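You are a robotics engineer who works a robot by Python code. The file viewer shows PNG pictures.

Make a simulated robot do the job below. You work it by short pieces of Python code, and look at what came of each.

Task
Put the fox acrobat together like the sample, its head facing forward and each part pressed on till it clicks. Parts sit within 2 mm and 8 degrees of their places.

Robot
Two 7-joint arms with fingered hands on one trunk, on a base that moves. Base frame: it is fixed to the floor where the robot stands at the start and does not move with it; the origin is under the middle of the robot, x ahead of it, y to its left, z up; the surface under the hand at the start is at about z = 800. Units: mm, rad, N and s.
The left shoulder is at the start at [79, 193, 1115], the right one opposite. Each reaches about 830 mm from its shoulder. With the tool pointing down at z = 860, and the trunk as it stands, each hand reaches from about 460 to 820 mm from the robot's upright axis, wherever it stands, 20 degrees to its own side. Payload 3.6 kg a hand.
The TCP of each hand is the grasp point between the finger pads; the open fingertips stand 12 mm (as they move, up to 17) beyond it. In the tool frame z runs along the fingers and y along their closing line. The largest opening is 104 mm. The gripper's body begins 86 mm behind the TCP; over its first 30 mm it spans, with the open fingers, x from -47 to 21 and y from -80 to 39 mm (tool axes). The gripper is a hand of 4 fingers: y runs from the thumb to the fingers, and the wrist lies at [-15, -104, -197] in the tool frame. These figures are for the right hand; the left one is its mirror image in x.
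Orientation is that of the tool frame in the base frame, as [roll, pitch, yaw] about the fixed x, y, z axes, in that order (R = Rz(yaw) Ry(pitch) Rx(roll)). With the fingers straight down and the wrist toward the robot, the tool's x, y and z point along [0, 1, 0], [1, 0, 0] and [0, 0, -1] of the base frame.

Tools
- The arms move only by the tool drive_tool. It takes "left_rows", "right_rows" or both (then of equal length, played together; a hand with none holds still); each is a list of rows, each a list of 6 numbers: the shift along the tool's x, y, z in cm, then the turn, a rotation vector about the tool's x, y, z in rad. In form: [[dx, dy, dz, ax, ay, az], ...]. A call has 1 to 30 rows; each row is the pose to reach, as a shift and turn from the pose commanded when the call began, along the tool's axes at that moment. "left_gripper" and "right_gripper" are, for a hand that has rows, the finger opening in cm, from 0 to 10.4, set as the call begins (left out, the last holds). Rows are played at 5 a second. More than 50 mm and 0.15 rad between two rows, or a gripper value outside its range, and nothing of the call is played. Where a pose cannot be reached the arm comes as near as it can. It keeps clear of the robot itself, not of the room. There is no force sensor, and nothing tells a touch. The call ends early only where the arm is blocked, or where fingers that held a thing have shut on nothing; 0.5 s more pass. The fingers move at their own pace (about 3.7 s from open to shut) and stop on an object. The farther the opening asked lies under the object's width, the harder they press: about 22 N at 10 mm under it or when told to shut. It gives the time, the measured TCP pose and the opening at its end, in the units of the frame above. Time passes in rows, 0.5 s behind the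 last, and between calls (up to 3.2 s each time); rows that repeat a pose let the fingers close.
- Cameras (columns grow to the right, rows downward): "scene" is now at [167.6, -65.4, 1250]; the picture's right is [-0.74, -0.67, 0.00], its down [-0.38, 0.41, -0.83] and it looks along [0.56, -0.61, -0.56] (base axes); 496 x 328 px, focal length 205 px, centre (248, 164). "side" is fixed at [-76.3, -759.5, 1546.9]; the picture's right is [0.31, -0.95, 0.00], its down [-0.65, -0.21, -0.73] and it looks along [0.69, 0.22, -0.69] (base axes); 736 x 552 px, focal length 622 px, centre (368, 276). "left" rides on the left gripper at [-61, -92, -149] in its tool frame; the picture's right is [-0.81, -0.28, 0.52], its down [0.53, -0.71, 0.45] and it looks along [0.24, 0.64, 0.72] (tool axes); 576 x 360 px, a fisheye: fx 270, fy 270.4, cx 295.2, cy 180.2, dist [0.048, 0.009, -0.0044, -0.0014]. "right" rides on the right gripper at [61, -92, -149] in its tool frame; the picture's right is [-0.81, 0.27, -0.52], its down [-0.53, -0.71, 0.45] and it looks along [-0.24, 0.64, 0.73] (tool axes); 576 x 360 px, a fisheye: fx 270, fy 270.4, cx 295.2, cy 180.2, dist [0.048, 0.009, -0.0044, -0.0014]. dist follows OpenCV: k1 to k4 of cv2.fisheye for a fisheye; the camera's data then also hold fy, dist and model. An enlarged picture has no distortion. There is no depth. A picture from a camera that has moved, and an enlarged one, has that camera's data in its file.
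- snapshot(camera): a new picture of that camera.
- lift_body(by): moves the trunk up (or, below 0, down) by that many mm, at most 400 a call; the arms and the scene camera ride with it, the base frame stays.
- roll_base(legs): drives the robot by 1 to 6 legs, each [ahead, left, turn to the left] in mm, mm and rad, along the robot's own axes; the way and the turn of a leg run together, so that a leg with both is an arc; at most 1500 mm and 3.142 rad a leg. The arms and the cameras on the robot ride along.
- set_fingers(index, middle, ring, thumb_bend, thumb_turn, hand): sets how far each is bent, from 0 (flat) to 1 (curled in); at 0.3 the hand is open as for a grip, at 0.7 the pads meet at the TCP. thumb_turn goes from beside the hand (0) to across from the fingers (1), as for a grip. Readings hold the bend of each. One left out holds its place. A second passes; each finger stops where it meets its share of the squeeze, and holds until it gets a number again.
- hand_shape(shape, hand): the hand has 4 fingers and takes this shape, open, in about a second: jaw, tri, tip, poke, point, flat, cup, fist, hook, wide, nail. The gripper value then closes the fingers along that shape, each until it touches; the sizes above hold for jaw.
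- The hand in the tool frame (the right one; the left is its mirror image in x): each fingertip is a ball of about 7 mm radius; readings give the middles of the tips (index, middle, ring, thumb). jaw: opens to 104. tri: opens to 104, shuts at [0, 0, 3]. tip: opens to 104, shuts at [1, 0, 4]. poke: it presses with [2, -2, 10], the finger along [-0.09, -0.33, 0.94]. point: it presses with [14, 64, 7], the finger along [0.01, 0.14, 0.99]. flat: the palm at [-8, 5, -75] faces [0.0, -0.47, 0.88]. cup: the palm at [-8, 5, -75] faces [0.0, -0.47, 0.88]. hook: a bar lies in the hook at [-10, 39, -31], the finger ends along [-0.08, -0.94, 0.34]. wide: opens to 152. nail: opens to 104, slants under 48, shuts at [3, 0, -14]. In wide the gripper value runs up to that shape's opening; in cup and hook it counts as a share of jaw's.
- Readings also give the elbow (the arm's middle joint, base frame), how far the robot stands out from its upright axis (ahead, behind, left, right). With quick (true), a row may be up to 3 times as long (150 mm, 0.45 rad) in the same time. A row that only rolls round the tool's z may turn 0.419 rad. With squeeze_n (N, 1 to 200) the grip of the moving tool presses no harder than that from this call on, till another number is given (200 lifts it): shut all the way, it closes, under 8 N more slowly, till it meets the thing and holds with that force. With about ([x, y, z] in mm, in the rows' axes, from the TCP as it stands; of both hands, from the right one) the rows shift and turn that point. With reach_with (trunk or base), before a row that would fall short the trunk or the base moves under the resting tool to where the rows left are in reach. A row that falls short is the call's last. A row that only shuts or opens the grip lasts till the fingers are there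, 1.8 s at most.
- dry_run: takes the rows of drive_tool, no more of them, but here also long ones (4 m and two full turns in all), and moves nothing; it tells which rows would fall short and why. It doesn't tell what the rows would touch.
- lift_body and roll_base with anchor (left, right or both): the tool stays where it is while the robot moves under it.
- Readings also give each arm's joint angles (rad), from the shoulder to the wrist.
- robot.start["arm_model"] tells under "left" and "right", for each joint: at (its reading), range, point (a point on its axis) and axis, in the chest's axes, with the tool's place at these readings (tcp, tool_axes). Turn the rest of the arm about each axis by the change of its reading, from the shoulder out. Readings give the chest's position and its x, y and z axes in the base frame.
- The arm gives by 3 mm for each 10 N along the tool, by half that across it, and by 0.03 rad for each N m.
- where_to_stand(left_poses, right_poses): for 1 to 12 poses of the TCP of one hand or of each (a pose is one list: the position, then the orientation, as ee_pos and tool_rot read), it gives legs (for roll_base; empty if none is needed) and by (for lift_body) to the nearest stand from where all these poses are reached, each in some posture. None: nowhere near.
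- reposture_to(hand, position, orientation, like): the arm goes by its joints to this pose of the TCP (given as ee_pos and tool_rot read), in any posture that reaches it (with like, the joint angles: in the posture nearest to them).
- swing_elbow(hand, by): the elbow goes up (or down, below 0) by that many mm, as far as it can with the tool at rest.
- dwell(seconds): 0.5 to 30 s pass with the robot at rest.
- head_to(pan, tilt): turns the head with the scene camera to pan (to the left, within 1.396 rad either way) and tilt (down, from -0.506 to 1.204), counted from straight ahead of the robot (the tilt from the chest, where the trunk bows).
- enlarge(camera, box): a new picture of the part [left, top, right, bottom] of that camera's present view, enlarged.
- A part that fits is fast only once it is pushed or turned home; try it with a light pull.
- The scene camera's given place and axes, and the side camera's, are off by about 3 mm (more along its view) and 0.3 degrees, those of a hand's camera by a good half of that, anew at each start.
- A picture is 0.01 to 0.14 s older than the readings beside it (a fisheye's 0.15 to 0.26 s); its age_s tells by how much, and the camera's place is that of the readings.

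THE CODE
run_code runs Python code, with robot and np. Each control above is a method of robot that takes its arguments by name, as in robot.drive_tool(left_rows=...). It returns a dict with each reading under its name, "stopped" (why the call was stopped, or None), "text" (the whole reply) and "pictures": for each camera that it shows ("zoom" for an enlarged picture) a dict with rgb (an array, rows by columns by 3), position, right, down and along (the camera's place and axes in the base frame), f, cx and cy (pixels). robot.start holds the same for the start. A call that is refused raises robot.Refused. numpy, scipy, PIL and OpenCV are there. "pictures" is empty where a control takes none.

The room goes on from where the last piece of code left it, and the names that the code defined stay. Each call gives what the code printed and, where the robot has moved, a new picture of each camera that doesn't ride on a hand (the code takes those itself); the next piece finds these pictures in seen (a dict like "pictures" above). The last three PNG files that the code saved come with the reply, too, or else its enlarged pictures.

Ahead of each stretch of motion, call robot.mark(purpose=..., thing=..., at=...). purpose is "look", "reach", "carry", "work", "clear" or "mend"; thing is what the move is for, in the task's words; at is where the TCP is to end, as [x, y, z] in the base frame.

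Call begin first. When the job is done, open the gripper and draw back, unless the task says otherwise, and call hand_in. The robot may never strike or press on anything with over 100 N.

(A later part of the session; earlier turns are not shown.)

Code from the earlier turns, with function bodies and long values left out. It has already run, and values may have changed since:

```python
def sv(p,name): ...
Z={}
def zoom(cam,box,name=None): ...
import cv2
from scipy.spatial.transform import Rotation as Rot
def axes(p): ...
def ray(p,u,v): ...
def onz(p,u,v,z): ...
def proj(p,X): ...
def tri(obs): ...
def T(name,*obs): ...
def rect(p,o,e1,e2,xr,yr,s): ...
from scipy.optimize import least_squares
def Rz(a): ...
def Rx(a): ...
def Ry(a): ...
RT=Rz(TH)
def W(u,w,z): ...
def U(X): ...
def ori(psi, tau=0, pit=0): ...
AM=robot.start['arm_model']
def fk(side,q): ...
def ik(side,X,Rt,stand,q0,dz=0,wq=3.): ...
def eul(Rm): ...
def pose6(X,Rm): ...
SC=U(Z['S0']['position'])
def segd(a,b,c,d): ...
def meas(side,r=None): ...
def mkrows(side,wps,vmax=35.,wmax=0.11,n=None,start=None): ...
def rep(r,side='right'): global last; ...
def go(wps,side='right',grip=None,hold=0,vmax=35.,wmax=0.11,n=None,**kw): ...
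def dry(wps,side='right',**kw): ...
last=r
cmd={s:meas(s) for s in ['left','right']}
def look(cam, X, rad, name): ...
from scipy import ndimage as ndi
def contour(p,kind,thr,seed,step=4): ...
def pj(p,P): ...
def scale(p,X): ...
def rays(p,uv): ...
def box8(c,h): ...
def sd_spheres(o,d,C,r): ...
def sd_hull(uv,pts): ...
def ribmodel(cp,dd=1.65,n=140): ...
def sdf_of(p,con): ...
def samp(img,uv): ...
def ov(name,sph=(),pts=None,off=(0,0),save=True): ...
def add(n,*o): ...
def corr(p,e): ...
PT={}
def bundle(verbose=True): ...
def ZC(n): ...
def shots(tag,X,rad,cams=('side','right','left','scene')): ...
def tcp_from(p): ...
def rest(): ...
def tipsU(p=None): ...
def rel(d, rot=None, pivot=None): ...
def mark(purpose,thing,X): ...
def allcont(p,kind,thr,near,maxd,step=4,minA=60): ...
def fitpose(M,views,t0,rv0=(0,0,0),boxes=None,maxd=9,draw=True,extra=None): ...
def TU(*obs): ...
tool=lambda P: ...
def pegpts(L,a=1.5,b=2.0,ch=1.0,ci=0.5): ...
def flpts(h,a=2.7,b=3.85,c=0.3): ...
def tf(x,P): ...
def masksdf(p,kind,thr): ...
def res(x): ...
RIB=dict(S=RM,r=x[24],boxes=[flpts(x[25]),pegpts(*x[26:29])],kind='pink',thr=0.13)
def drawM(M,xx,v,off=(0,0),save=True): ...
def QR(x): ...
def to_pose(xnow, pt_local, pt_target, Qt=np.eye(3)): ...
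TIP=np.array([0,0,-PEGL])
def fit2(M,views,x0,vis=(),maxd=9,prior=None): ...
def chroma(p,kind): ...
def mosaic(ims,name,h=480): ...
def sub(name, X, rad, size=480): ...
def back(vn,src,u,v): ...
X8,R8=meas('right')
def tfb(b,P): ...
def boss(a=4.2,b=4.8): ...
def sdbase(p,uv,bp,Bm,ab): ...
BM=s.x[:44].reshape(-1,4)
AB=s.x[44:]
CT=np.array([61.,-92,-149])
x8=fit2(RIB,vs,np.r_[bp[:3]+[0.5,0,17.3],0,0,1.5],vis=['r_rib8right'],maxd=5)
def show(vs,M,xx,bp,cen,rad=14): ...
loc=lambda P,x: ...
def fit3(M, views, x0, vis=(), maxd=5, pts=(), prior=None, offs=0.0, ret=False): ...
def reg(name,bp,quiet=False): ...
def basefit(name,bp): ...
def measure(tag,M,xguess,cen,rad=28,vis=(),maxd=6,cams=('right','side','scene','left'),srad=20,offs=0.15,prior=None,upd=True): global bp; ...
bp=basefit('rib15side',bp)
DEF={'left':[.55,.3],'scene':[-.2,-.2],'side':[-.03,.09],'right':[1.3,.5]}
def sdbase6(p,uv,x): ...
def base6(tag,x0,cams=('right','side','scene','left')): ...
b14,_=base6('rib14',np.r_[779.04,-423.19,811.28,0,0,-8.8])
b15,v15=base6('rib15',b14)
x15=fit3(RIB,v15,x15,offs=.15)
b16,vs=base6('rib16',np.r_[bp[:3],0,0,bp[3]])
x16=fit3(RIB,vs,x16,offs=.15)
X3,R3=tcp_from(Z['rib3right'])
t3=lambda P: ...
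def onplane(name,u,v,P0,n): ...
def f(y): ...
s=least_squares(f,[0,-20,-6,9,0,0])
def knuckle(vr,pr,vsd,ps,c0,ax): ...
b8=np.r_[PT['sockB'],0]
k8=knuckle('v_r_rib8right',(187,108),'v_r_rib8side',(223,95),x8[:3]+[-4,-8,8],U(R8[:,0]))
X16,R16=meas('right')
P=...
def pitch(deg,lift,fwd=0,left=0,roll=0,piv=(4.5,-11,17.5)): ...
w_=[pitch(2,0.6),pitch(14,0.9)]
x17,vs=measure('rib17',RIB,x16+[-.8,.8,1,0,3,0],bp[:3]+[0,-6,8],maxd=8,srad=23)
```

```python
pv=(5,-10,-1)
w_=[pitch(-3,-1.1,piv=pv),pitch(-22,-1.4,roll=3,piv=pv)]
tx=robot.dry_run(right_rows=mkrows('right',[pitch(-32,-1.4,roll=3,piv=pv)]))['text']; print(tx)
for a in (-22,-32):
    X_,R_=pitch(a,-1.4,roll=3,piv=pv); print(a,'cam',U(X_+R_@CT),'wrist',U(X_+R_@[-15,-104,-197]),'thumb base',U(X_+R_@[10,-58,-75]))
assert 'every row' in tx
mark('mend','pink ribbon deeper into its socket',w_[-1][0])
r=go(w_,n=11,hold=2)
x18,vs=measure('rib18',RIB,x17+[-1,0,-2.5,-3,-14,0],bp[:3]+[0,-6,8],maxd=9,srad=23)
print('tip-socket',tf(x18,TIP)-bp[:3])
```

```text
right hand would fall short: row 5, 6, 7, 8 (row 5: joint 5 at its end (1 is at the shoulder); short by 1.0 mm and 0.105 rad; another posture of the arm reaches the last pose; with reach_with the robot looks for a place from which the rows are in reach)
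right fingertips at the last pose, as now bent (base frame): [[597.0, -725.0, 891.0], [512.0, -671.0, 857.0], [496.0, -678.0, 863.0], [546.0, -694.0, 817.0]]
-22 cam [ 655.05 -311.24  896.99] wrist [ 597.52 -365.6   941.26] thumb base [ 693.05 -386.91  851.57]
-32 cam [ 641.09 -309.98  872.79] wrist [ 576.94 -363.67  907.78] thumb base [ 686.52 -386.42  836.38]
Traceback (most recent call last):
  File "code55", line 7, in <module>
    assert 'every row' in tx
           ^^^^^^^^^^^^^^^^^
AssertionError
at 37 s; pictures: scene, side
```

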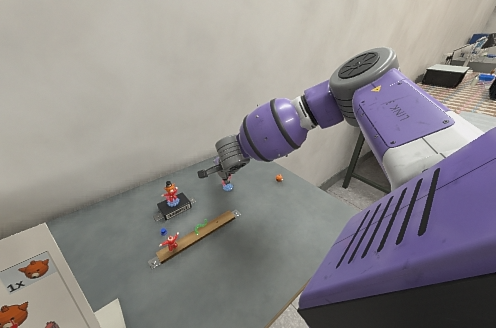

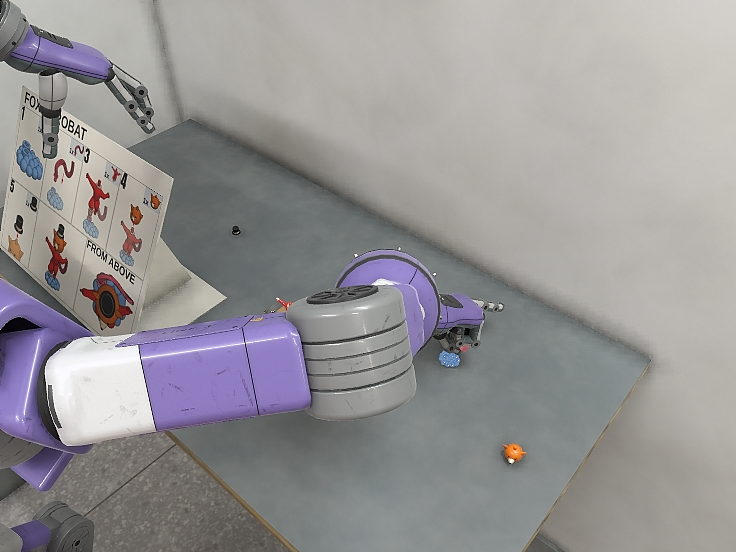

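```python
def ik2(X,Rt,q0,ez=None,side='right',lim=True):
    ca=np.array(last['chest axes']).T; cp=np.array(last['chest position']); rg=np.array(AM[side]['range'])
    def f(q):
        t,Rm,pts=fk(side,q); o=np.r_[ca@t+cp-X,300*Rot.from_matrix(ca@Rm@Rt.T).as_rotvec(),2*(q-q0)]
        return o if ez is None else np.r_[o,0.3*((ca@pts[3]+cp)[2]-ez)]
    kw=dict(bounds=(rg[:,0]+.01,rg[:,1]-.01)) if lim else {}
    s=least_squares(f,np.clip(q0,rg[:,0]+.02,rg[:,1]-.02) if lim else q0,**kw)
    return s.x,np.linalg.norm(s.fun[:6]),U(fk(side,s.x)[2]@ca.T+cp)
q0=np.array(last['right_joint angles'])
for a in (0,-22,-32):
    X_,R_=pitch(a,-1.4,roll=3 if a else 0,piv=pv); print(a)
    for rng in ([1160,1190,1220,1250],[1130,1100,1060,1020,980,940]):
        q=q0
        for ez in rng:
            q,e,pts=ik2(X_,R_,q,ez,lim=False); print('  ',ez,q,round(e,1),pts[3].round(),'los',round(segd(pts[3],pts[5],SC,bp[:3])))
```

```text
0
   1160 [-0.63  2.13  0.66  1.71 -2.35  0.9  -1.58] 0.0 [ 456. -514. 1160.] los 75
   1190 [-0.51  2.25  0.43  1.71 -2.32  0.79 -1.44] 0.0 [ 469. -492. 1190.] los 88
   1220 [-0.43  2.41  0.21  1.71 -2.31  0.66 -1.25] 0.0 [ 485. -458. 1220.] los 109
   1250 [-0.41  2.68 -0.07  1.71 -2.42  0.45 -0.85] 0.1 [ 509. -390. 1249.] los 109
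   1130 [-0.81  2.04  0.93  1.71 -2.39  0.99 -1.69] 0.0 [ 444. -528. 1130.] los 75
   1100 [-1.04  1.99  1.25  1.71 -2.43  1.07 -1.8 ] 0.0 [ 434. -536. 1100.] los 76
   1060 [-1.41  1.98  1.72  1.71 -2.5   1.17 -1.93] 0.0 [ 423. -539. 1060.] los 80
   1020 [-1.73  2.03  2.16  1.71 -2.58  1.26 -2.07] 0.0 [ 413. -534. 1020.] los 84
   980 [-1.96  2.14  2.5   1.71 -2.67  1.34 -2.22] 0.0 [ 405. -520.  980.] los 89
   940 [-2.1   2.28  2.76  1.71 -2.78  1.41 -2.39] 0.0 [ 400. -496.  940.] los 95
-22
   1160 [-0.64  2.2   0.42  1.89 -2.99  1.13 -0.9 ] 0.0 [ 466. -503. 1160.] los 77
   1190 [-0.55  2.37  0.21  1.89 -2.95  1.1  -0.69] 0.0 [ 489. -468. 1190.] los 106
   1220 [-0.52  2.66 -0.05  1.89 -2.92  1.03 -0.33] 0.1 [ 521. -393. 1219.] los 133
   1250 [-0.53  2.82 -0.16  1.89 -2.91  0.99 -0.14] 2.3 [ 531. -351. 1225.] los 133
   1130 [-0.78  2.07  0.66  1.89 -3.02  1.15 -1.07] 0.0 [ 447. -525. 1130.] los 81
   1100 [-0.99  1.98  0.96  1.89 -3.05  1.17 -1.22] 0.0 [ 429. -539. 1100.] los 103
   1060 [-1.4   1.92  1.46  1.89 -3.09  1.18 -1.41] 0.0 [ 407. -549. 1061.] los 120
   1020 [-1.83  1.95  1.99  1.89 -3.13  1.18 -1.59] 0.0 [ 388. -549. 1021.] los 128
   980 [-2.14  2.04  2.4   1.89 -3.17  1.18 -1.77] 0.0 [ 370. -540.  980.] los 132
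   940 [-2.32  2.17  2.68  1.89 -3.21  1.18 -1.95] 0.0 [ 354. -523.  940.] los 133
-32
   1160 [-0.68  2.32  0.28  1.9  -3.14  1.31 -0.59] 0.1 [ 490. -477. 1160.] los 91
   1190 [-0.62  2.61  0.01  1.9  -3.03  1.29 -0.27] 0.1 [ 525. -407. 1189.] los 140
   1220 [-0.63  2.79 -0.13  1.9  -2.96  1.25 -0.06] 2.3 [ 540. -356. 1197.] los 149
   1250 [-0.62  2.8  -0.14  1.91 -2.96  1.25 -0.06] 5.1 [ 539. -355. 1201.] los 149
   1130 [-0.79  2.15  0.51  1.9  -3.22  1.3  -0.79] 0.0 [ 463. -511. 1130.] los 78
   1100 [-0.97  2.03  0.79  1.9  -3.28  1.28 -0.96] 0.0 [ 440. -531. 1100.] los 97
   1060 [-1.35  1.94  1.27  1.9  -3.34  1.25 -1.15] 0.0 [ 412. -546. 1061.] los 133
   1020 [-1.81  1.94  1.84  1.9  -3.39  1.21 -1.34] 0.0 [ 386. -550. 1021.] los 148
   980 [-2.17  2.02  2.3   1.9  -3.44  1.17 -1.52] 0.0 [ 362. -544.  980.] los 151
   940 [-2.39  2.15  2.62  1.9  -3.47  1.11 -1.7 ] 0.0 [ 341. -529.  940.] los 151
at 37 s; pictures: none, as the robot has not moved
```

```python
def pitch(deg,lift,fwd=0,left=0,roll=0,yaw=0,piv=(4.5,-11,17.5)):
    Qb=Rz(np.radians(bp[3])); Q=Rz(np.radians(yaw))@Rot.from_rotvec(np.radians([-roll,deg,0])).as_matrix()
    return rel(Qb@[-fwd,left,lift],Qb@np.degrees(Rot.from_matrix(Q).as_rotvec()),tfb(bp,piv))
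for a in (-20,-26,-32):
    for yw in (0,10,18,25):
        for ro in (0,-4):
            X_,R_=pitch(a,-1.4,roll=ro,yaw=yw,piv=pv); q,e,pts=ik2(X_,R_,q0,lim=False); print(a,yw,ro,q,pts[3].round(),'los',round(segd(pts[3],pts[5],SC,bp[:3])),'cam',U(X_+R_@CT).round())
print(U(cmd['right'][1].T))
b17=np.r_[bp[:3],0,0,bp[3]]
for z in (-2,-1,0,1): print('nail right',loc(U(onz(Z['v_r_rib17side'],343,327,b17[2]+z)),b17))
X_,R_=meas('right'); print('thumb',loc(U(X_+R_@np.array(last['right_fingertips'][3])),b17))
```

```text
-20 0 0 [-0.76  2.03  0.68  1.88 -2.98  1.07 -1.1 ] [ 438. -532. 1131.] los 84 cam [ 657. -318.  907.]
-20 0 -4 [-0.77  1.99  0.7   1.88 -3.    1.   -1.08] [ 428. -540. 1127.] los 91 cam [ 654. -326.  913.]
-20 10 0 [-0.77  1.93  0.7   1.88 -3.11  0.87 -1.19] [ 413. -551. 1124.] los 96 cam [ 638. -339.  907.]
-20 10 -4 [-0.77  1.89  0.72  1.86 -3.11  0.79 -1.17] [ 404. -556. 1121.] los 92 cam [ 638. -348.  913.]
-20 18 0 [-0.78  1.86  0.73  1.85 -3.19  0.69 -1.26] [ 395. -561. 1118.] los 86 cam [ 627. -359.  907.]
-20 18 -4 [-0.8   1.83  0.76  1.83 -3.18  0.6  -1.24] [ 387. -565. 1115.] los 76 cam [ 627. -367.  913.]
-20 25 0 [-0.82  1.81  0.78  1.81 -3.26  0.52 -1.31] [ 382. -568. 1112.] los 72 cam [ 619. -377.  907.]
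-20 25 -4 [-0.85  1.79  0.83  1.78 -3.23  0.43 -1.3 ] [ 377. -570. 1109.] los 63 cam [ 620. -385.  913.]
-26 0 0 [-0.82  2.03  0.68  1.9  -3.14  1.15 -0.98] [ 439. -532. 1122.] los 88 cam [ 647. -316.  893.]
-26 0 -4 [-0.83  1.99  0.7   1.9  -3.16  1.08 -0.95] [ 428. -540. 1119.] los 95 cam [ 644. -324.  899.]
-26 10 0 [-0.82  1.92  0.69  1.89 -3.3   0.94 -1.03] [ 411. -552. 1116.] los 106 cam [ 629. -340.  893.]
-26 10 -4 [-0.83  1.89  0.72  1.88 -3.31  0.86 -1.  ] [ 402. -557. 1113.] los 106 cam [ 628. -348.  899.]
-26 18 0 [-0.84  1.85  0.73  1.86 -3.43  0.74 -1.05] [ 392. -563. 1110.] los 100 cam [ 617. -360.  893.]
-26 18 -4 [-0.86  1.82  0.76  1.84 -3.44  0.66 -1.01] [ 384. -567. 1108.] los 93 cam [ 617. -369.  899.]
-26 25 0 [-0.88  1.8   0.78  1.81 -3.56  0.57 -1.02] [ 378. -570. 1106.] los 88 cam [ 609. -380.  893.]
-26 25 -4 [-0.91  1.77  0.84  1.78 -3.58  0.48 -0.97] [ 372. -572. 1103.] los 82 cam [ 610. -388.  899.]
-32 0 0 [-0.88  2.05  0.66  1.9  -3.27  1.24 -0.86] [ 443. -529. 1113.] los 90 cam [ 639. -315.  878.]
-32 0 -4 [-0.88  2.01  0.68  1.9  -3.31  1.18 -0.82] [ 432. -537. 1111.] los 96 cam [ 636. -323.  884.]
-32 10 0 [-0.88  1.94  0.67  1.89 -3.47  1.03 -0.88] [ 414. -550. 1109.] los 109 cam [ 621. -340.  878.]
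-32 10 -4 [-0.88  1.9   0.69  1.88 -3.49  0.95 -0.83] [ 405. -556. 1107.] los 116 cam [ 619. -348.  884.]
-32 18 0 [-0.88  1.86  0.69  1.85 -3.63  0.84 -0.85] [ 394. -561. 1106.] los 116 cam [ 609. -362.  878.]
-32 18 -4 [-0.89  1.83  0.72  1.83 -3.66  0.76 -0.78] [ 387. -565. 1104.] los 110 cam [ 609. -370.  884.]
-32 25 0 [-0.89  1.81  0.71  1.8  -3.81  0.67 -0.76] [ 381. -568. 1104.] los 107 cam [ 602. -382.  878.]
-32 25 -4 [-0.91  1.79  0.74  1.78 -3.86  0.6  -0.67] [ 376. -570. 1102.] los 101 cam [ 602. -390.  884.]
[[ 0.34  0.93 -0.13]
 [ 0.94 -0.33  0.08]
 [ 0.03 -0.15 -0.99]]
nail right [  8.75 -16.04  -2.  ]
nail right [  8.05 -16.53  -1.  ]
nail right [  7.36 -17.02  -0.  ]
nail right [  6.66 -17.51   1.  ]
thumb [  9.05 -11.27   6.19]
at 37 s; pictures: none, as the robot has not moved
```

```python
def camview(name,c=(0.09,0.13),h=0.115,size=480):
    p=Z[name]; g=(np.arange(size)+.5)/size*2*h-h; xx,yy=np.meshgrid(g+c[0],g+c[1])
    return cv2.remap(np.asarray(p['rgb']).astype(np.uint8),(p['cx']+p['f']*xx-.5).astype(np.float32),(p['cy']+p['f']*yy-.5).astype(np.float32),cv2.INTER_CUBIC)
p=Z['rib12right']; c=((275-p['cx'])/p['f'],(260-p['cy'])/p['f'])
names=['rib13right','rib14right','rib16right','rib17right','rib9right','rib12right']
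ims=[camview(n,c,0.085) for n in names]
m=(ndi.gaussian_filter(chroma({'rgb':ims[1]},'pink'),1)>0.13).astype(np.uint8); cs=cv2.findContours(m,cv2.RETR_EXTERNAL,cv2.CHAIN_APPROX_NONE)[0]
for im,n in zip(ims,names):
    cv2.drawContours(im,cs,-1,(255,255,0),1); cv2.putText(im,n,(5,20),0,.6,(255,255,255),1)
    for a in range(0,480,60):
        for b in range(0,480,60): cv2.circle(im,(a,b),1,(0,255,0),-1)
mosaic(ims[:2],'m1.png'); mosaic(ims[2:4],'m2.png'); mosaic(ims[4:],'m3.png')
```

```text
at 37 s; pictures: m1.png, m2.png, m3.png
```

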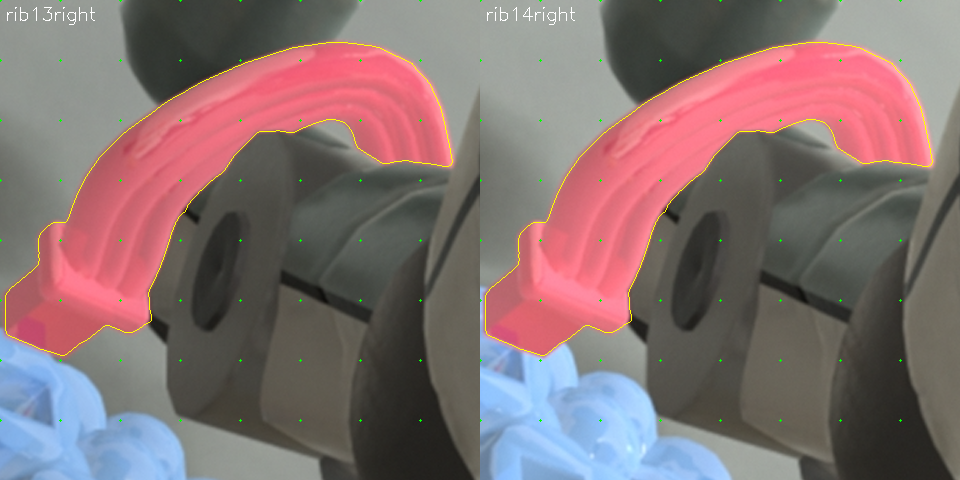

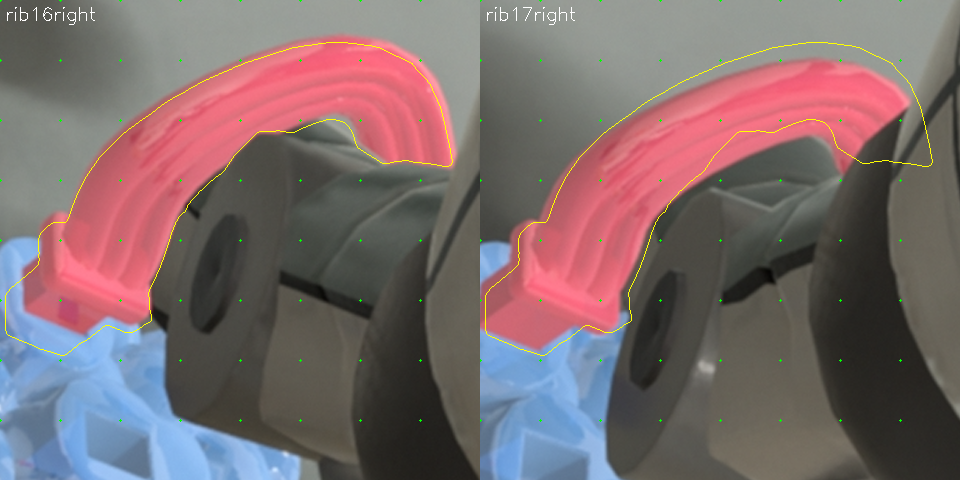

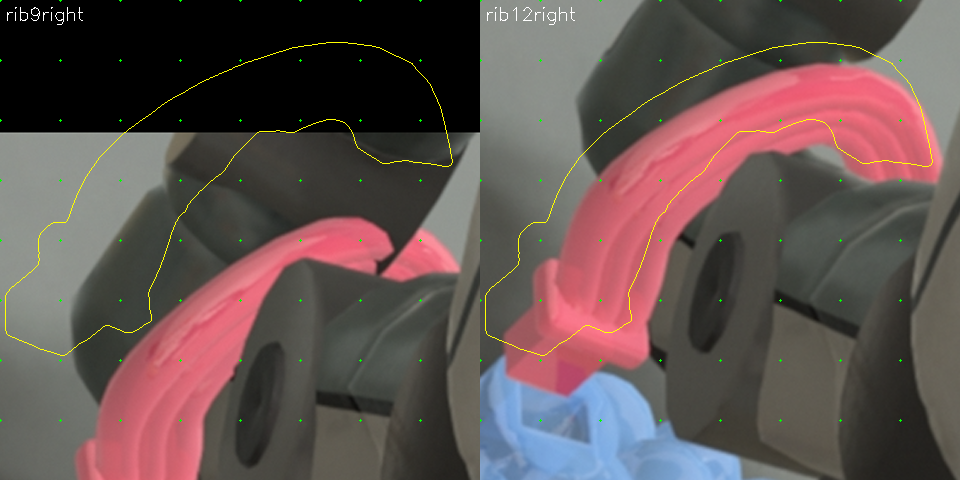

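```python
pv=(6,-9.5,-1)
w_=[pitch(-2,-1.0,piv=pv),pitch(-14.5,-1.3,roll=5,piv=pv)]
tx=robot.dry_run(right_rows=mkrows('right',w_,n=9))['text']; print(tx); print(ik2(*w_[-1],q0,lim=False)[0])
assert 'every row' in tx
mark('mend','pink ribbon deeper into its socket',w_[-1][0])
r=go(w_,n=9,hold=2)
x18,vs=measure('rib18',RIB,x17+[-1,0,-2.5,-4,-10,0],bp[:3]+[0,-6,8],maxd=9,srad=23)
print('tip-socket',tf(x18,TIP)-bp[:3])
```

```text
every row is in reach
right fingertips at the last pose, as now bent (base frame): [[617.0, -735.0, 870.0], [528.0, -677.0, 867.0], [514.0, -685.0, 876.0], [549.0, -696.0, 817.0]]
[-0.71  2.11  0.64  1.85 -2.81  1.09 -1.22]
t 39.6 stopped None right tcp [ 768.85 -431.47  812.9 ] cmd [ 767.83 -432.16  812.64] rot err deg [-0.06 -0.17  0.26] open 79.8
  tips [[12.6, 97.8, -26.9], [-7.9, -2.6, -58.1], [-25.5, -4.5, -65.9], [-0.2, 7.0, -2.3]] bend [0.0, 1.0, 1.0, 0.91, 1.0] q [-0.707, 2.122, 0.627, 1.85, -2.812, 1.091, -1.208] elbow [ 455.49 -515.   1146.1 ]
base moved [-0.8   0.97 -8.  ] score 178 321
rib18right shift [1.49 0.49] 370 inliers 0.68
rib18side shift [-0.03  0.09] 321 inliers 0.66
rib18scene shift [-0.03 -0.14] 83 inliers 0.51
rib18left shift [1.1  0.45] 165 inliers 0.49
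   r_rib18right 219 median 0.15 outside 5
   r_rib18side 77 median 0.09 outside 0
   r_rib18left 39 median 0.54 outside 0
pose [ 768.88 -420.6   813.42   -3.56   -1.95  -11.21] offs [-0.   -0.01 -0.    0.01  0.   -0.    0.   -0.  ] cost 6.9
base [ 768.47 -419.85  811.28  -15.49]
tip-socket [ 0.58 -1.15 -4.06]
at 40 s; pictures: scene, side, rib18left.png, m1.png, m2.png
```

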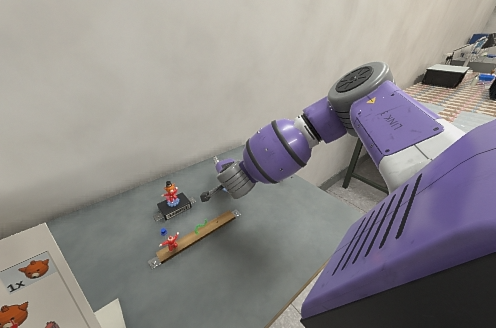

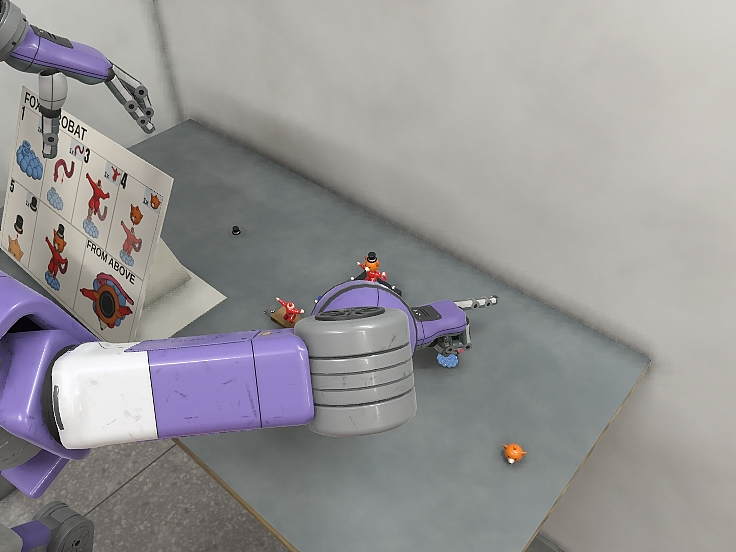

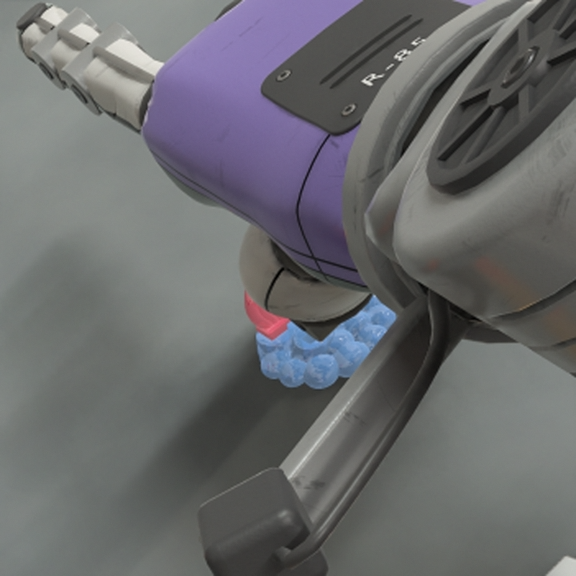

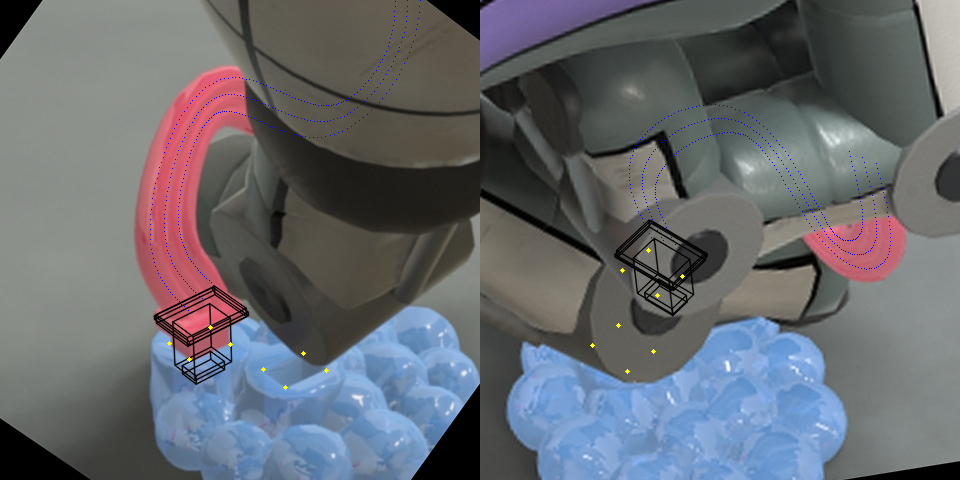

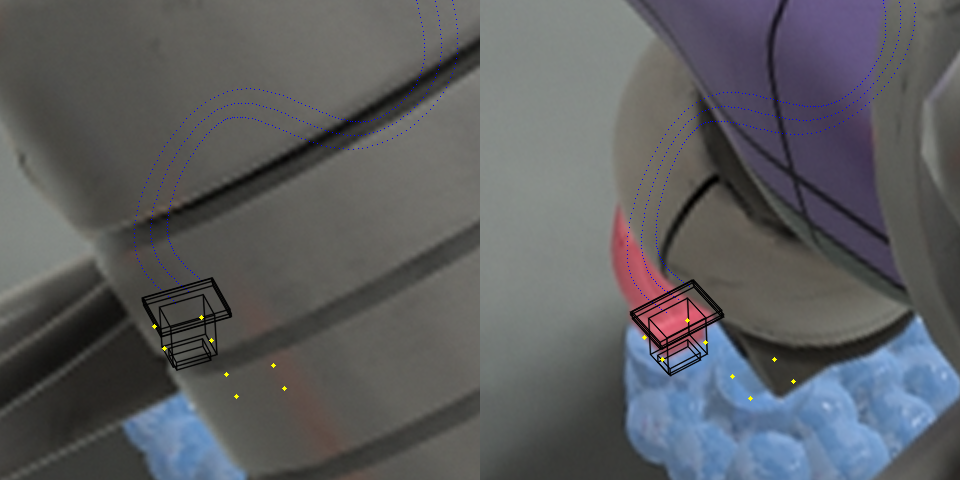

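```python
def fitin(M,views,x0,bp,rimL=None):
    # outline fit with the peg kept inside the socket
    x=np.array(x0,float); t0=x[:3].copy()
    C={v:allcont(Z[v],M['kind'],M['thr'],pj(Z[v],tf(x,np.vstack([M['S']]+M['boxes']))),6*scale(Z[v],t0),step=3,minA=3*scale(Z[v],t0)**2) for v in views}
    def f(x,cs):
        out=[]
        for v in views:
            if len(C[v])==0: continue
            p=Z[v]; sc=scale(p,t0); o,d=rays(p,C[v]); sd=sd_spheres(o,d,tf(x,M['S']),M['r'])
            for b in M['boxes']: sd=np.minimum(sd,sd_hull(C[v],pj(p,tf(x,b)))/sc)
            out.append(np.where(sd>0,3*cs*np.tanh(sd/cs/3),-cs*np.sqrt(1-np.exp(-(sd/cs)**2))))
        ax=QR(x)[:,2]; c=x[:3]+ax*(bp[2]-1-x[2])/ax[2]
        return np.r_[np.concatenate(out),8*(c-bp[:3])[:2]]
    for cs in (1,.5,.3): s=least_squares(f,x,args=(cs,)); x=s.x
    b6=np.r_[bp[:3],0,0,bp[3]]
    print('in socket: depth',(bp[2]-tf(x,TIP)[2]).round(2),'tilt rel base',np.degrees(Rot.from_matrix(QR(b6).T@QR(x)).as_rotvec()),'cost',round(s.cost,1)); return x
x18=fitin(RIB,['r_rib18right','r_rib18side'],x18,bp)
X_,R_=meas('right'); b18=np.r_[bp[:3],0,0,bp[3]]; print('thumb',loc(U(X_+R_@np.array(last['right_fingertips'][3])),b18),'tool y in base',U(R_[:,1])@QR(b18))
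for z in (-2,-1,0,1): print('nail right',loc(U(onz(Z['v_r_rib18side'],365,317,b18[2]+z)),b18))
look('right',bp[:3]+[2,-3,8],13,'a')
```

```text
in socket: depth 3.47 tilt rel base [-1.4  -2.04  5.73] cost 6.3
thumb [  9.25 -11.2    6.19] tool y in base [ 0.94 -0.05  0.34]
nail right [ 10.21 -15.97  -2.  ]
nail right [  9.59 -16.55  -1.  ]
nail right [  8.98 -17.13   0.  ]
nail right [  8.36 -17.71   1.  ]
at 40 s; pictures: a.png
```

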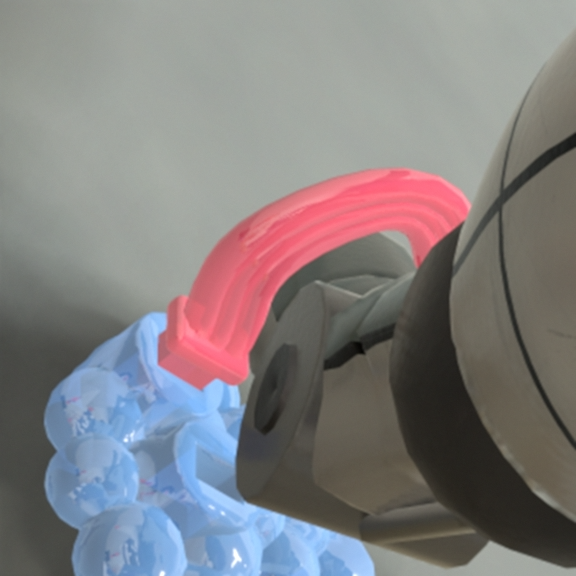

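```python
pv=(5,-16,14)
w_=[pitch(0,0.9,left=0.5,piv=pv),pitch(0,1.4,left=2.4,roll=2,fwd=0.3,piv=pv)]
mark('mend','pink ribbon deeper into its socket',w_[-1][0])
r=go(w_,n=5,hold=2)
def state(tag,xg):
    global bp
    _,vs=measure(tag,None,None,bp[:3]+[0,-6,8],srad=23,cams=('right','side'))
    xx=fitin(RIB,vs,xg,bp); show(vs,RIB,xx,bp,bp[:3]+[0,-6,8],23)
    X_,R_=meas('right'); X2,R2=rest(); b=np.r_[bp[:3],0,0,bp[3]]; print('thumb',loc(U((X_+X2)/2+R_@np.array(last['right_fingertips'][3])),b))
    return xx
x19=state('rib19',x18+[0,0,0,-5,0,0])
```

```text
t 41.1 stopped None right tcp [ 768.8 -429.   814.7] cmd [ 768.06 -430.21  813.84] rot err deg [-0.02 -0.48  0.24] open 79.9
  tips [[12.6, 97.8, -26.9], [-7.9, -2.6, -58.1], [-25.5, -4.5, -65.9], [-0.2, 7.0, -2.3]] bend [0.0, 1.0, 1.0, 0.91, 1.0] q [-0.709, 2.145, 0.623, 1.85, -2.805, 1.121, -1.216] elbow [ 463.48 -511.57 1146.6 ]
base moved [1.25 1.55 0.55] score 172 341
rib19right shift [0.71 0.28] 426 inliers 0.59
rib19side shift [-0.03  0.09] 341 inliers 0.7
base [ 769.72 -418.3   811.28  -14.94]
in socket: depth 2.64 tilt rel base [-3.08 -1.79  4.51] cost 6.1
thumb [  7.53 -10.32   7.91]
at 41 s; pictures: scene, side, rib19right.png, rib19side.png, m1.png
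```

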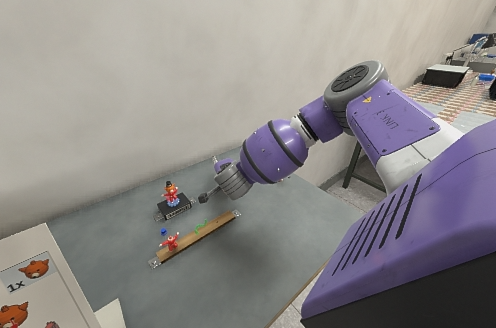

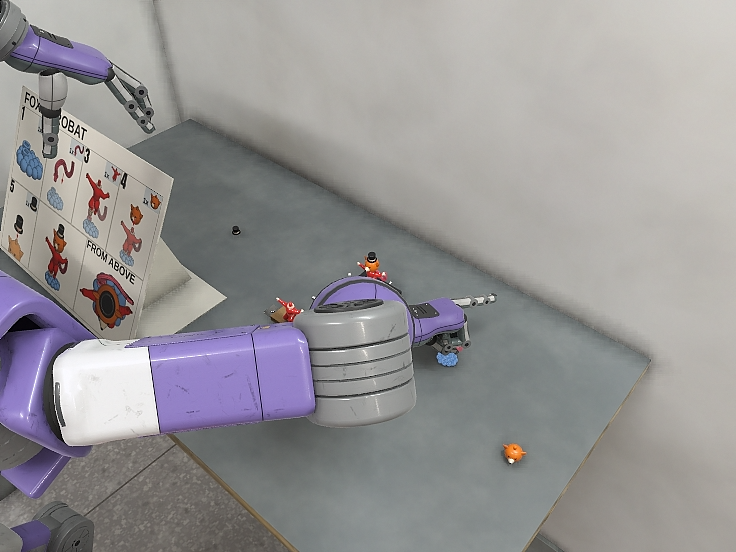

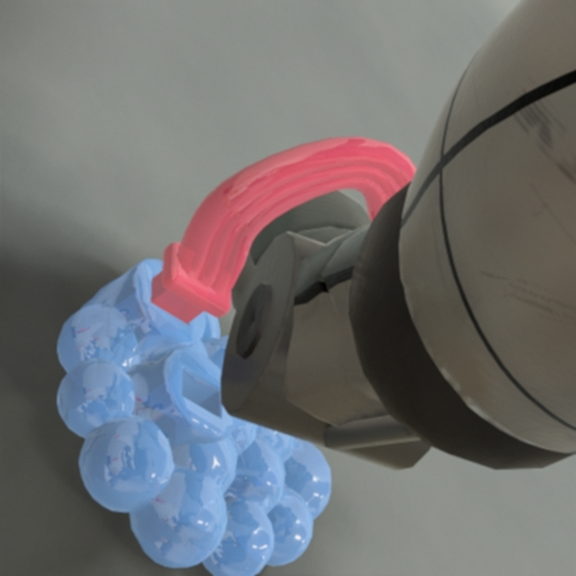

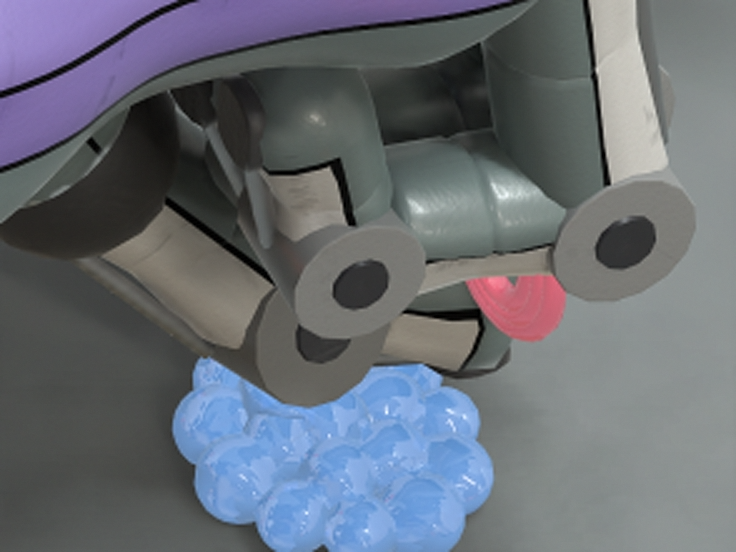

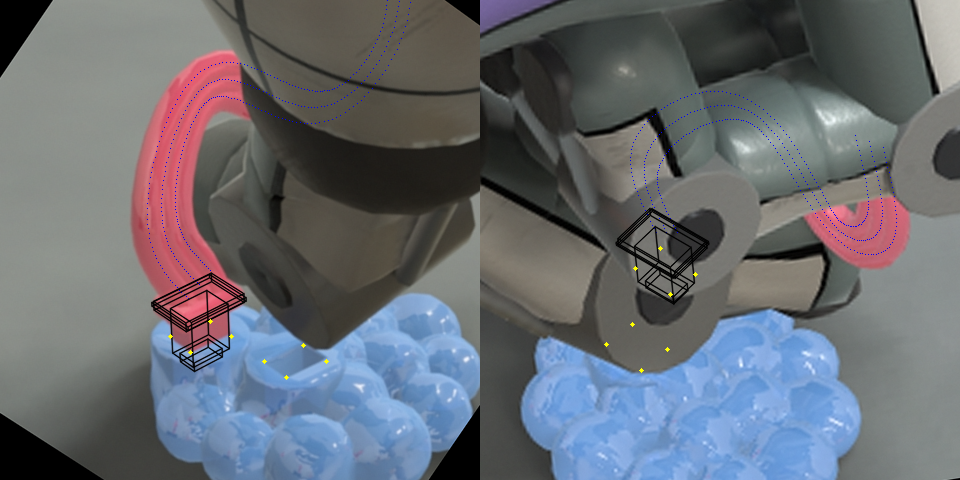

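```python
pv=(5,-7,-1.5)
w_=[pitch(0,0,roll=6,piv=pv),pitch(0,0.3,roll=8,fwd=3,piv=pv),pitch(0,0.8,roll=8,fwd=5.5,piv=pv)]
tx=robot.dry_run(right_rows=mkrows('right',w_,n=10))['text']; print(tx); X_,R_=w_[-1]; print('cam',U(X_+R_@CT))
assert 'every row' in tx
mark('mend','thumb out from under the pink ribbon',w_[-1][0])
r=go(w_,n=10,hold=2)
x20=state('rib20',x19+[0,0,0,-7,-8,0])
```

```text
every row is in reach
right fingertips at the last pose, as now bent (base frame): [[620.0, -722.0, 869.0], [530.0, -664.0, 868.0], [518.0, -670.0, 880.0], [546.0, -689.0, 820.0]]
cam [ 668.25 -289.68  894.1 ]
t 43.6 stopped None right tcp [ 764.24 -426.89  815.8 ] cmd [ 762.92 -428.13  815.01] rot err deg [-0.13 -0.22  0.29] open 79.9
  tips [[12.6, 97.8, -26.9], [-7.9, -2.6, -58.1], [-25.5, -4.5, -65.9], [-0.2, 7.0, -2.3]] bend [0.0, 1.0, 1.0, 0.91, 1.0] q [-0.731, 2.215, 0.625, 1.852, -2.768, 1.237, -1.292] elbow [ 475.6  -497.75 1151.7 ]
base moved [-4.39  2.8   2.35] score 102 289
rib20right shift [0.58 0.83] 372 inliers 0.4
rib20side shift [-0.03  0.09] 289 inliers 0.49
base [ 765.34 -415.5   811.28  -12.6 ]
in socket: depth 1.56 tilt rel base [-3.68 -4.27  4.27] cost 11.7
thumb [  7.1  -11.06   9.05]
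at 44 s; pictures: scene, side, rib20right.png, rib20side.png, m1.png
```

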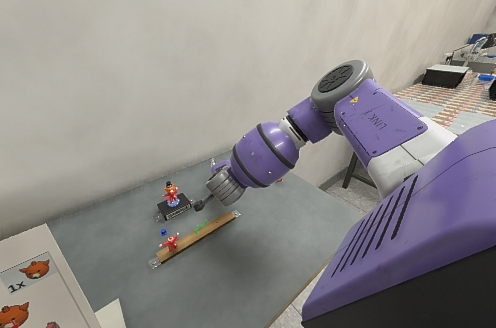

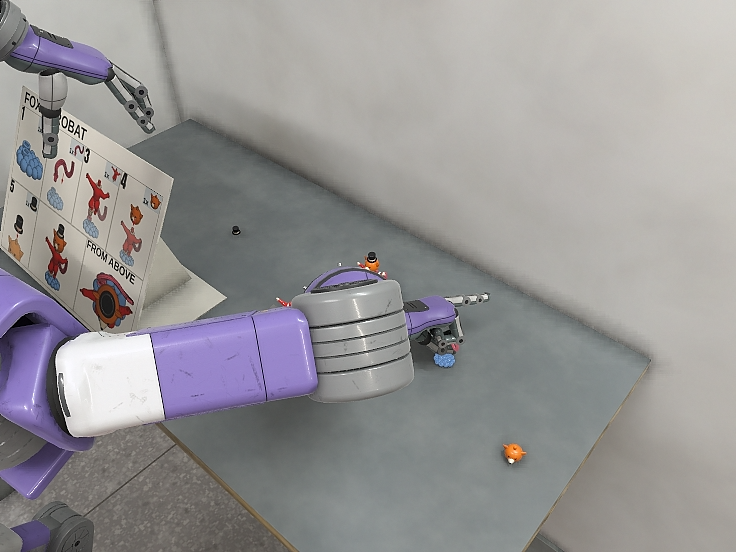

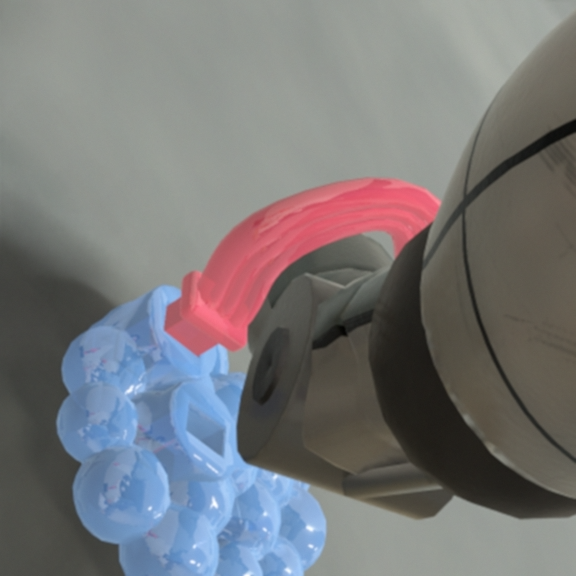

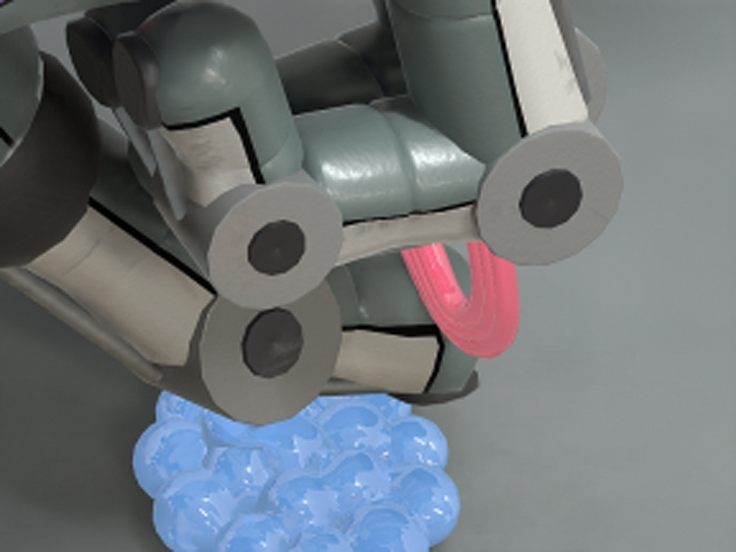

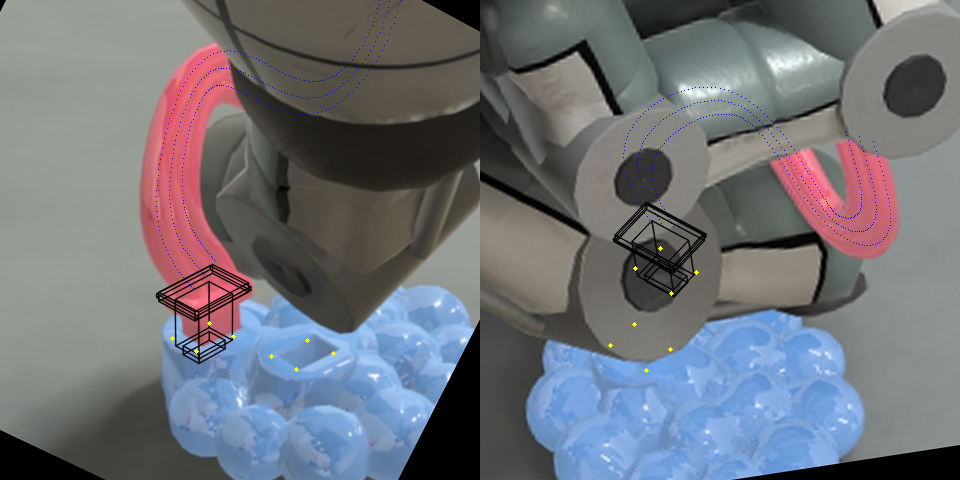

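```python
shots('rib21',bp[:3]+[-4,-7,5],34)
b21,vs=base6('rib21',np.r_[bp[:3],-3,0,bp[3]])
x21=fit3(RIB,vs,x20+[0,0,-1,-6,2,0],offs=.15); print(loc(tf(x21,TIP),b21))
names=['rib17right','rib18right','rib19right','rib21right']
ims=[camview(n,c,0.095) for n in names]
m=(ndi.gaussian_filter(chroma({'rgb':ims[1]},'pink'),1)>0.13).astype(np.uint8); cs=cv2.findContours(m,cv2.RETR_EXTERNAL,cv2.CHAIN_APPROX_NONE)[0]
for im,n in zip(ims,names):
    cv2.drawContours(im,cs,-1,(255,255,0),1); cv2.putText(im,n,(5,20),0,.6,(255,255,255),1)
show(vs,None,None,bp,bp[:3]+[-4,-7,5],28)
mosaic(ims,'m3.png',400)
```

```text
right 372 0.74
   side 352 0.75
   left 35 0.46
base6 [ 764.95 -416.28  812.11   -5.12   -2.96  -17.65   -0.54    0.25    0.     -0.     -0.      0.      0.15   -0.  ]
   r_rib21right 173 median 0.15 outside 4
   r_rib21side 116 median 0.07 outside 0
pose [ 764.98 -416.31  815.37   -7.49   -2.22  -10.94] offs [ 0.   -0.01 -0.01  0.01  0.    0.    0.    0.  ] cost 5.49
[ 0.25 -0.52 -2.97]
at 44 s; pictures: m1.png, m2.png, m3.png
```

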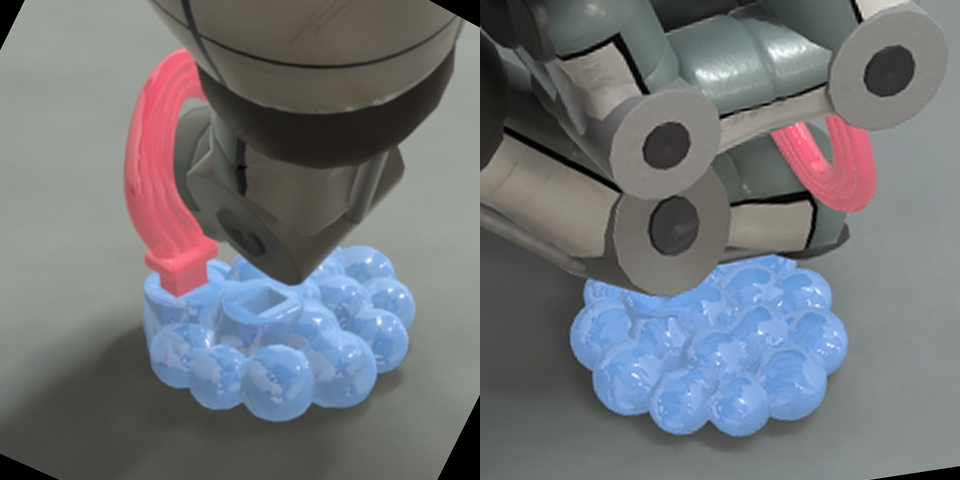

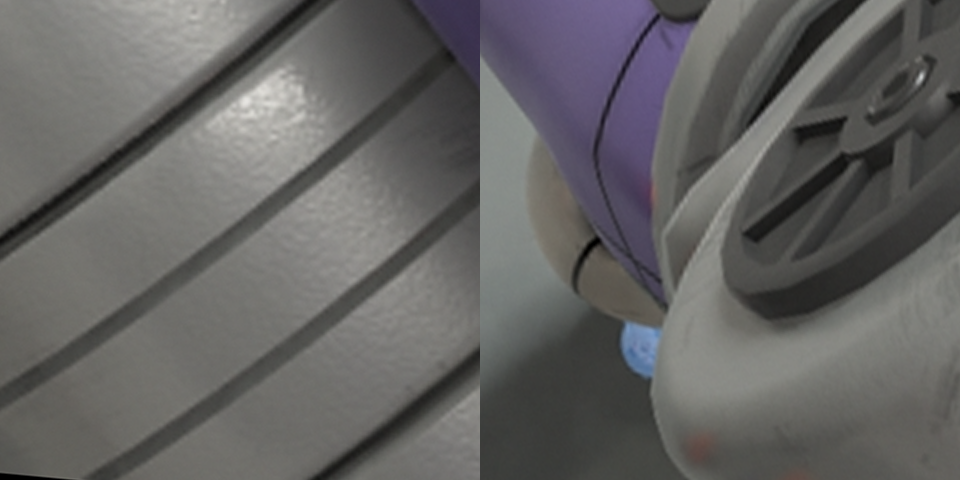

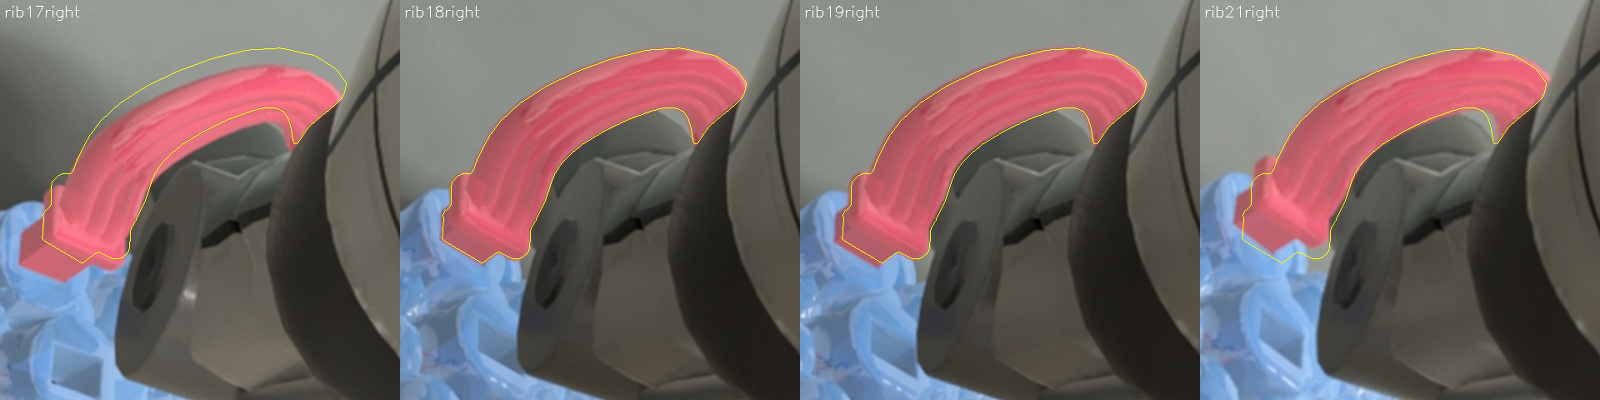

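```python
def thumbU():
    X_,R_=meas('right'); X2,R2=rest(); return U((X_+X2)/2+R_@np.array(last['right_fingertips'][3]))
bp=np.array([765.3,-417.3,811.28,-17.6]); b=np.r_[bp[:3],0,0,bp[3]]; tb=loc(thumbU(),b); print(tb)
w_=[pitch(1,-1.6,roll=-6,left=-0.9,piv=tb),pitch(5,-2.5,roll=-21,left=float(np.clip(-11.2-tb[1],-2,0)),piv=tb)]
tx=robot.dry_run(right_rows=mkrows('right',w_,n=10))['text']; print(tx)
assert 'every row' in tx
mark('mend','thumb out from under the pink ribbon',w_[-1][0])
r=go(w_,n=10,hold=2)
def state(tag,xg):
    global bp
    shots(tag,bp[:3]+[-4,-7,6],34)
    b6,vs=base6(tag,np.r_[bp[:3],0,0,bp[3]]); bp=np.r_[b6[:2],811.28,b6[5]]
    xx=fit3(RIB,vs,xg,offs=.15,maxd=8); print('tip',loc(tf(xx,TIP),b6),'rel',np.degrees(Rot.from_matrix(QR(b6).T@QR(xx)).as_rotvec()))
    fitin(RIB,vs,xx,bp); print('thumb',loc(thumbU(),np.r_[bp[:3],0,0,bp[3]]))
    show(vs,RIB,xx,bp,bp[:3]+[-1,-7,8],25); return xx
x22=state('rib22',np.r_[bp[:3]+[0,0,3],0,0,-13])
```

```text
[ 7.53 -8.67  9.06]
every row is in reach
right fingertips at the last pose, as now bent (base frame): [[611.0, -740.0, 865.0], [521.0, -683.0, 868.0], [507.0, -692.0, 875.0], [545.0, -690.0, 818.0]]
t 46.1 stopped None right tcp [ 762.51 -426.63  813.1 ] cmd [ 762.44 -428.4   812.96] rot err deg [ 0.1  -0.21  0.37] open 79.9
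  tips [[12.6, 97.8, -26.9], [-7.9, -2.6, -58.1], [-25.5, -4.5, -65.9], [-0.2, 7.0, -2.3]] bend [0.0, 1.0, 1.0, 0.91, 1.0] q [-0.677, 2.005, 0.654, 1.852, -2.761, 0.895, -1.208] elbow [ 429.18 -540.79 1140.1 ]
   right 389 0.71
   side 349 0.7
   scene 219 0.71
   left 95 0.43
base6 [ 764.13 -415.34  811.38   -0.3    -0.79  -16.15   -0.22   -1.4    -0.     -0.     -0.02   -0.01    0.52   -0.12]
   r_rib22right 184 median 0.14 outside 6
   r_rib22side 49 median 0.17 outside 0
   r_rib22scene 54 median 0.21 outside 0
   r_rib22left 80 median 0.16 outside 4
pose [ 764.99 -416.23  817.65   13.09   -1.38  -12.27] offs [ 0.02 -0.01 -0.01  0.01  0.04 -0.01 -0.03  0.02] cost 7.21
tip [0.98 0.8  0.21] rel [13.34  1.28  3.72]
in socket: depth 0.59 tilt rel base [10.73  4.43  3.19] cost 14.4
thumb [  7.7  -11.96   5.79]
at 46 s; pictures: scene, side, rib22scene.png, m1.png, m2.png
```

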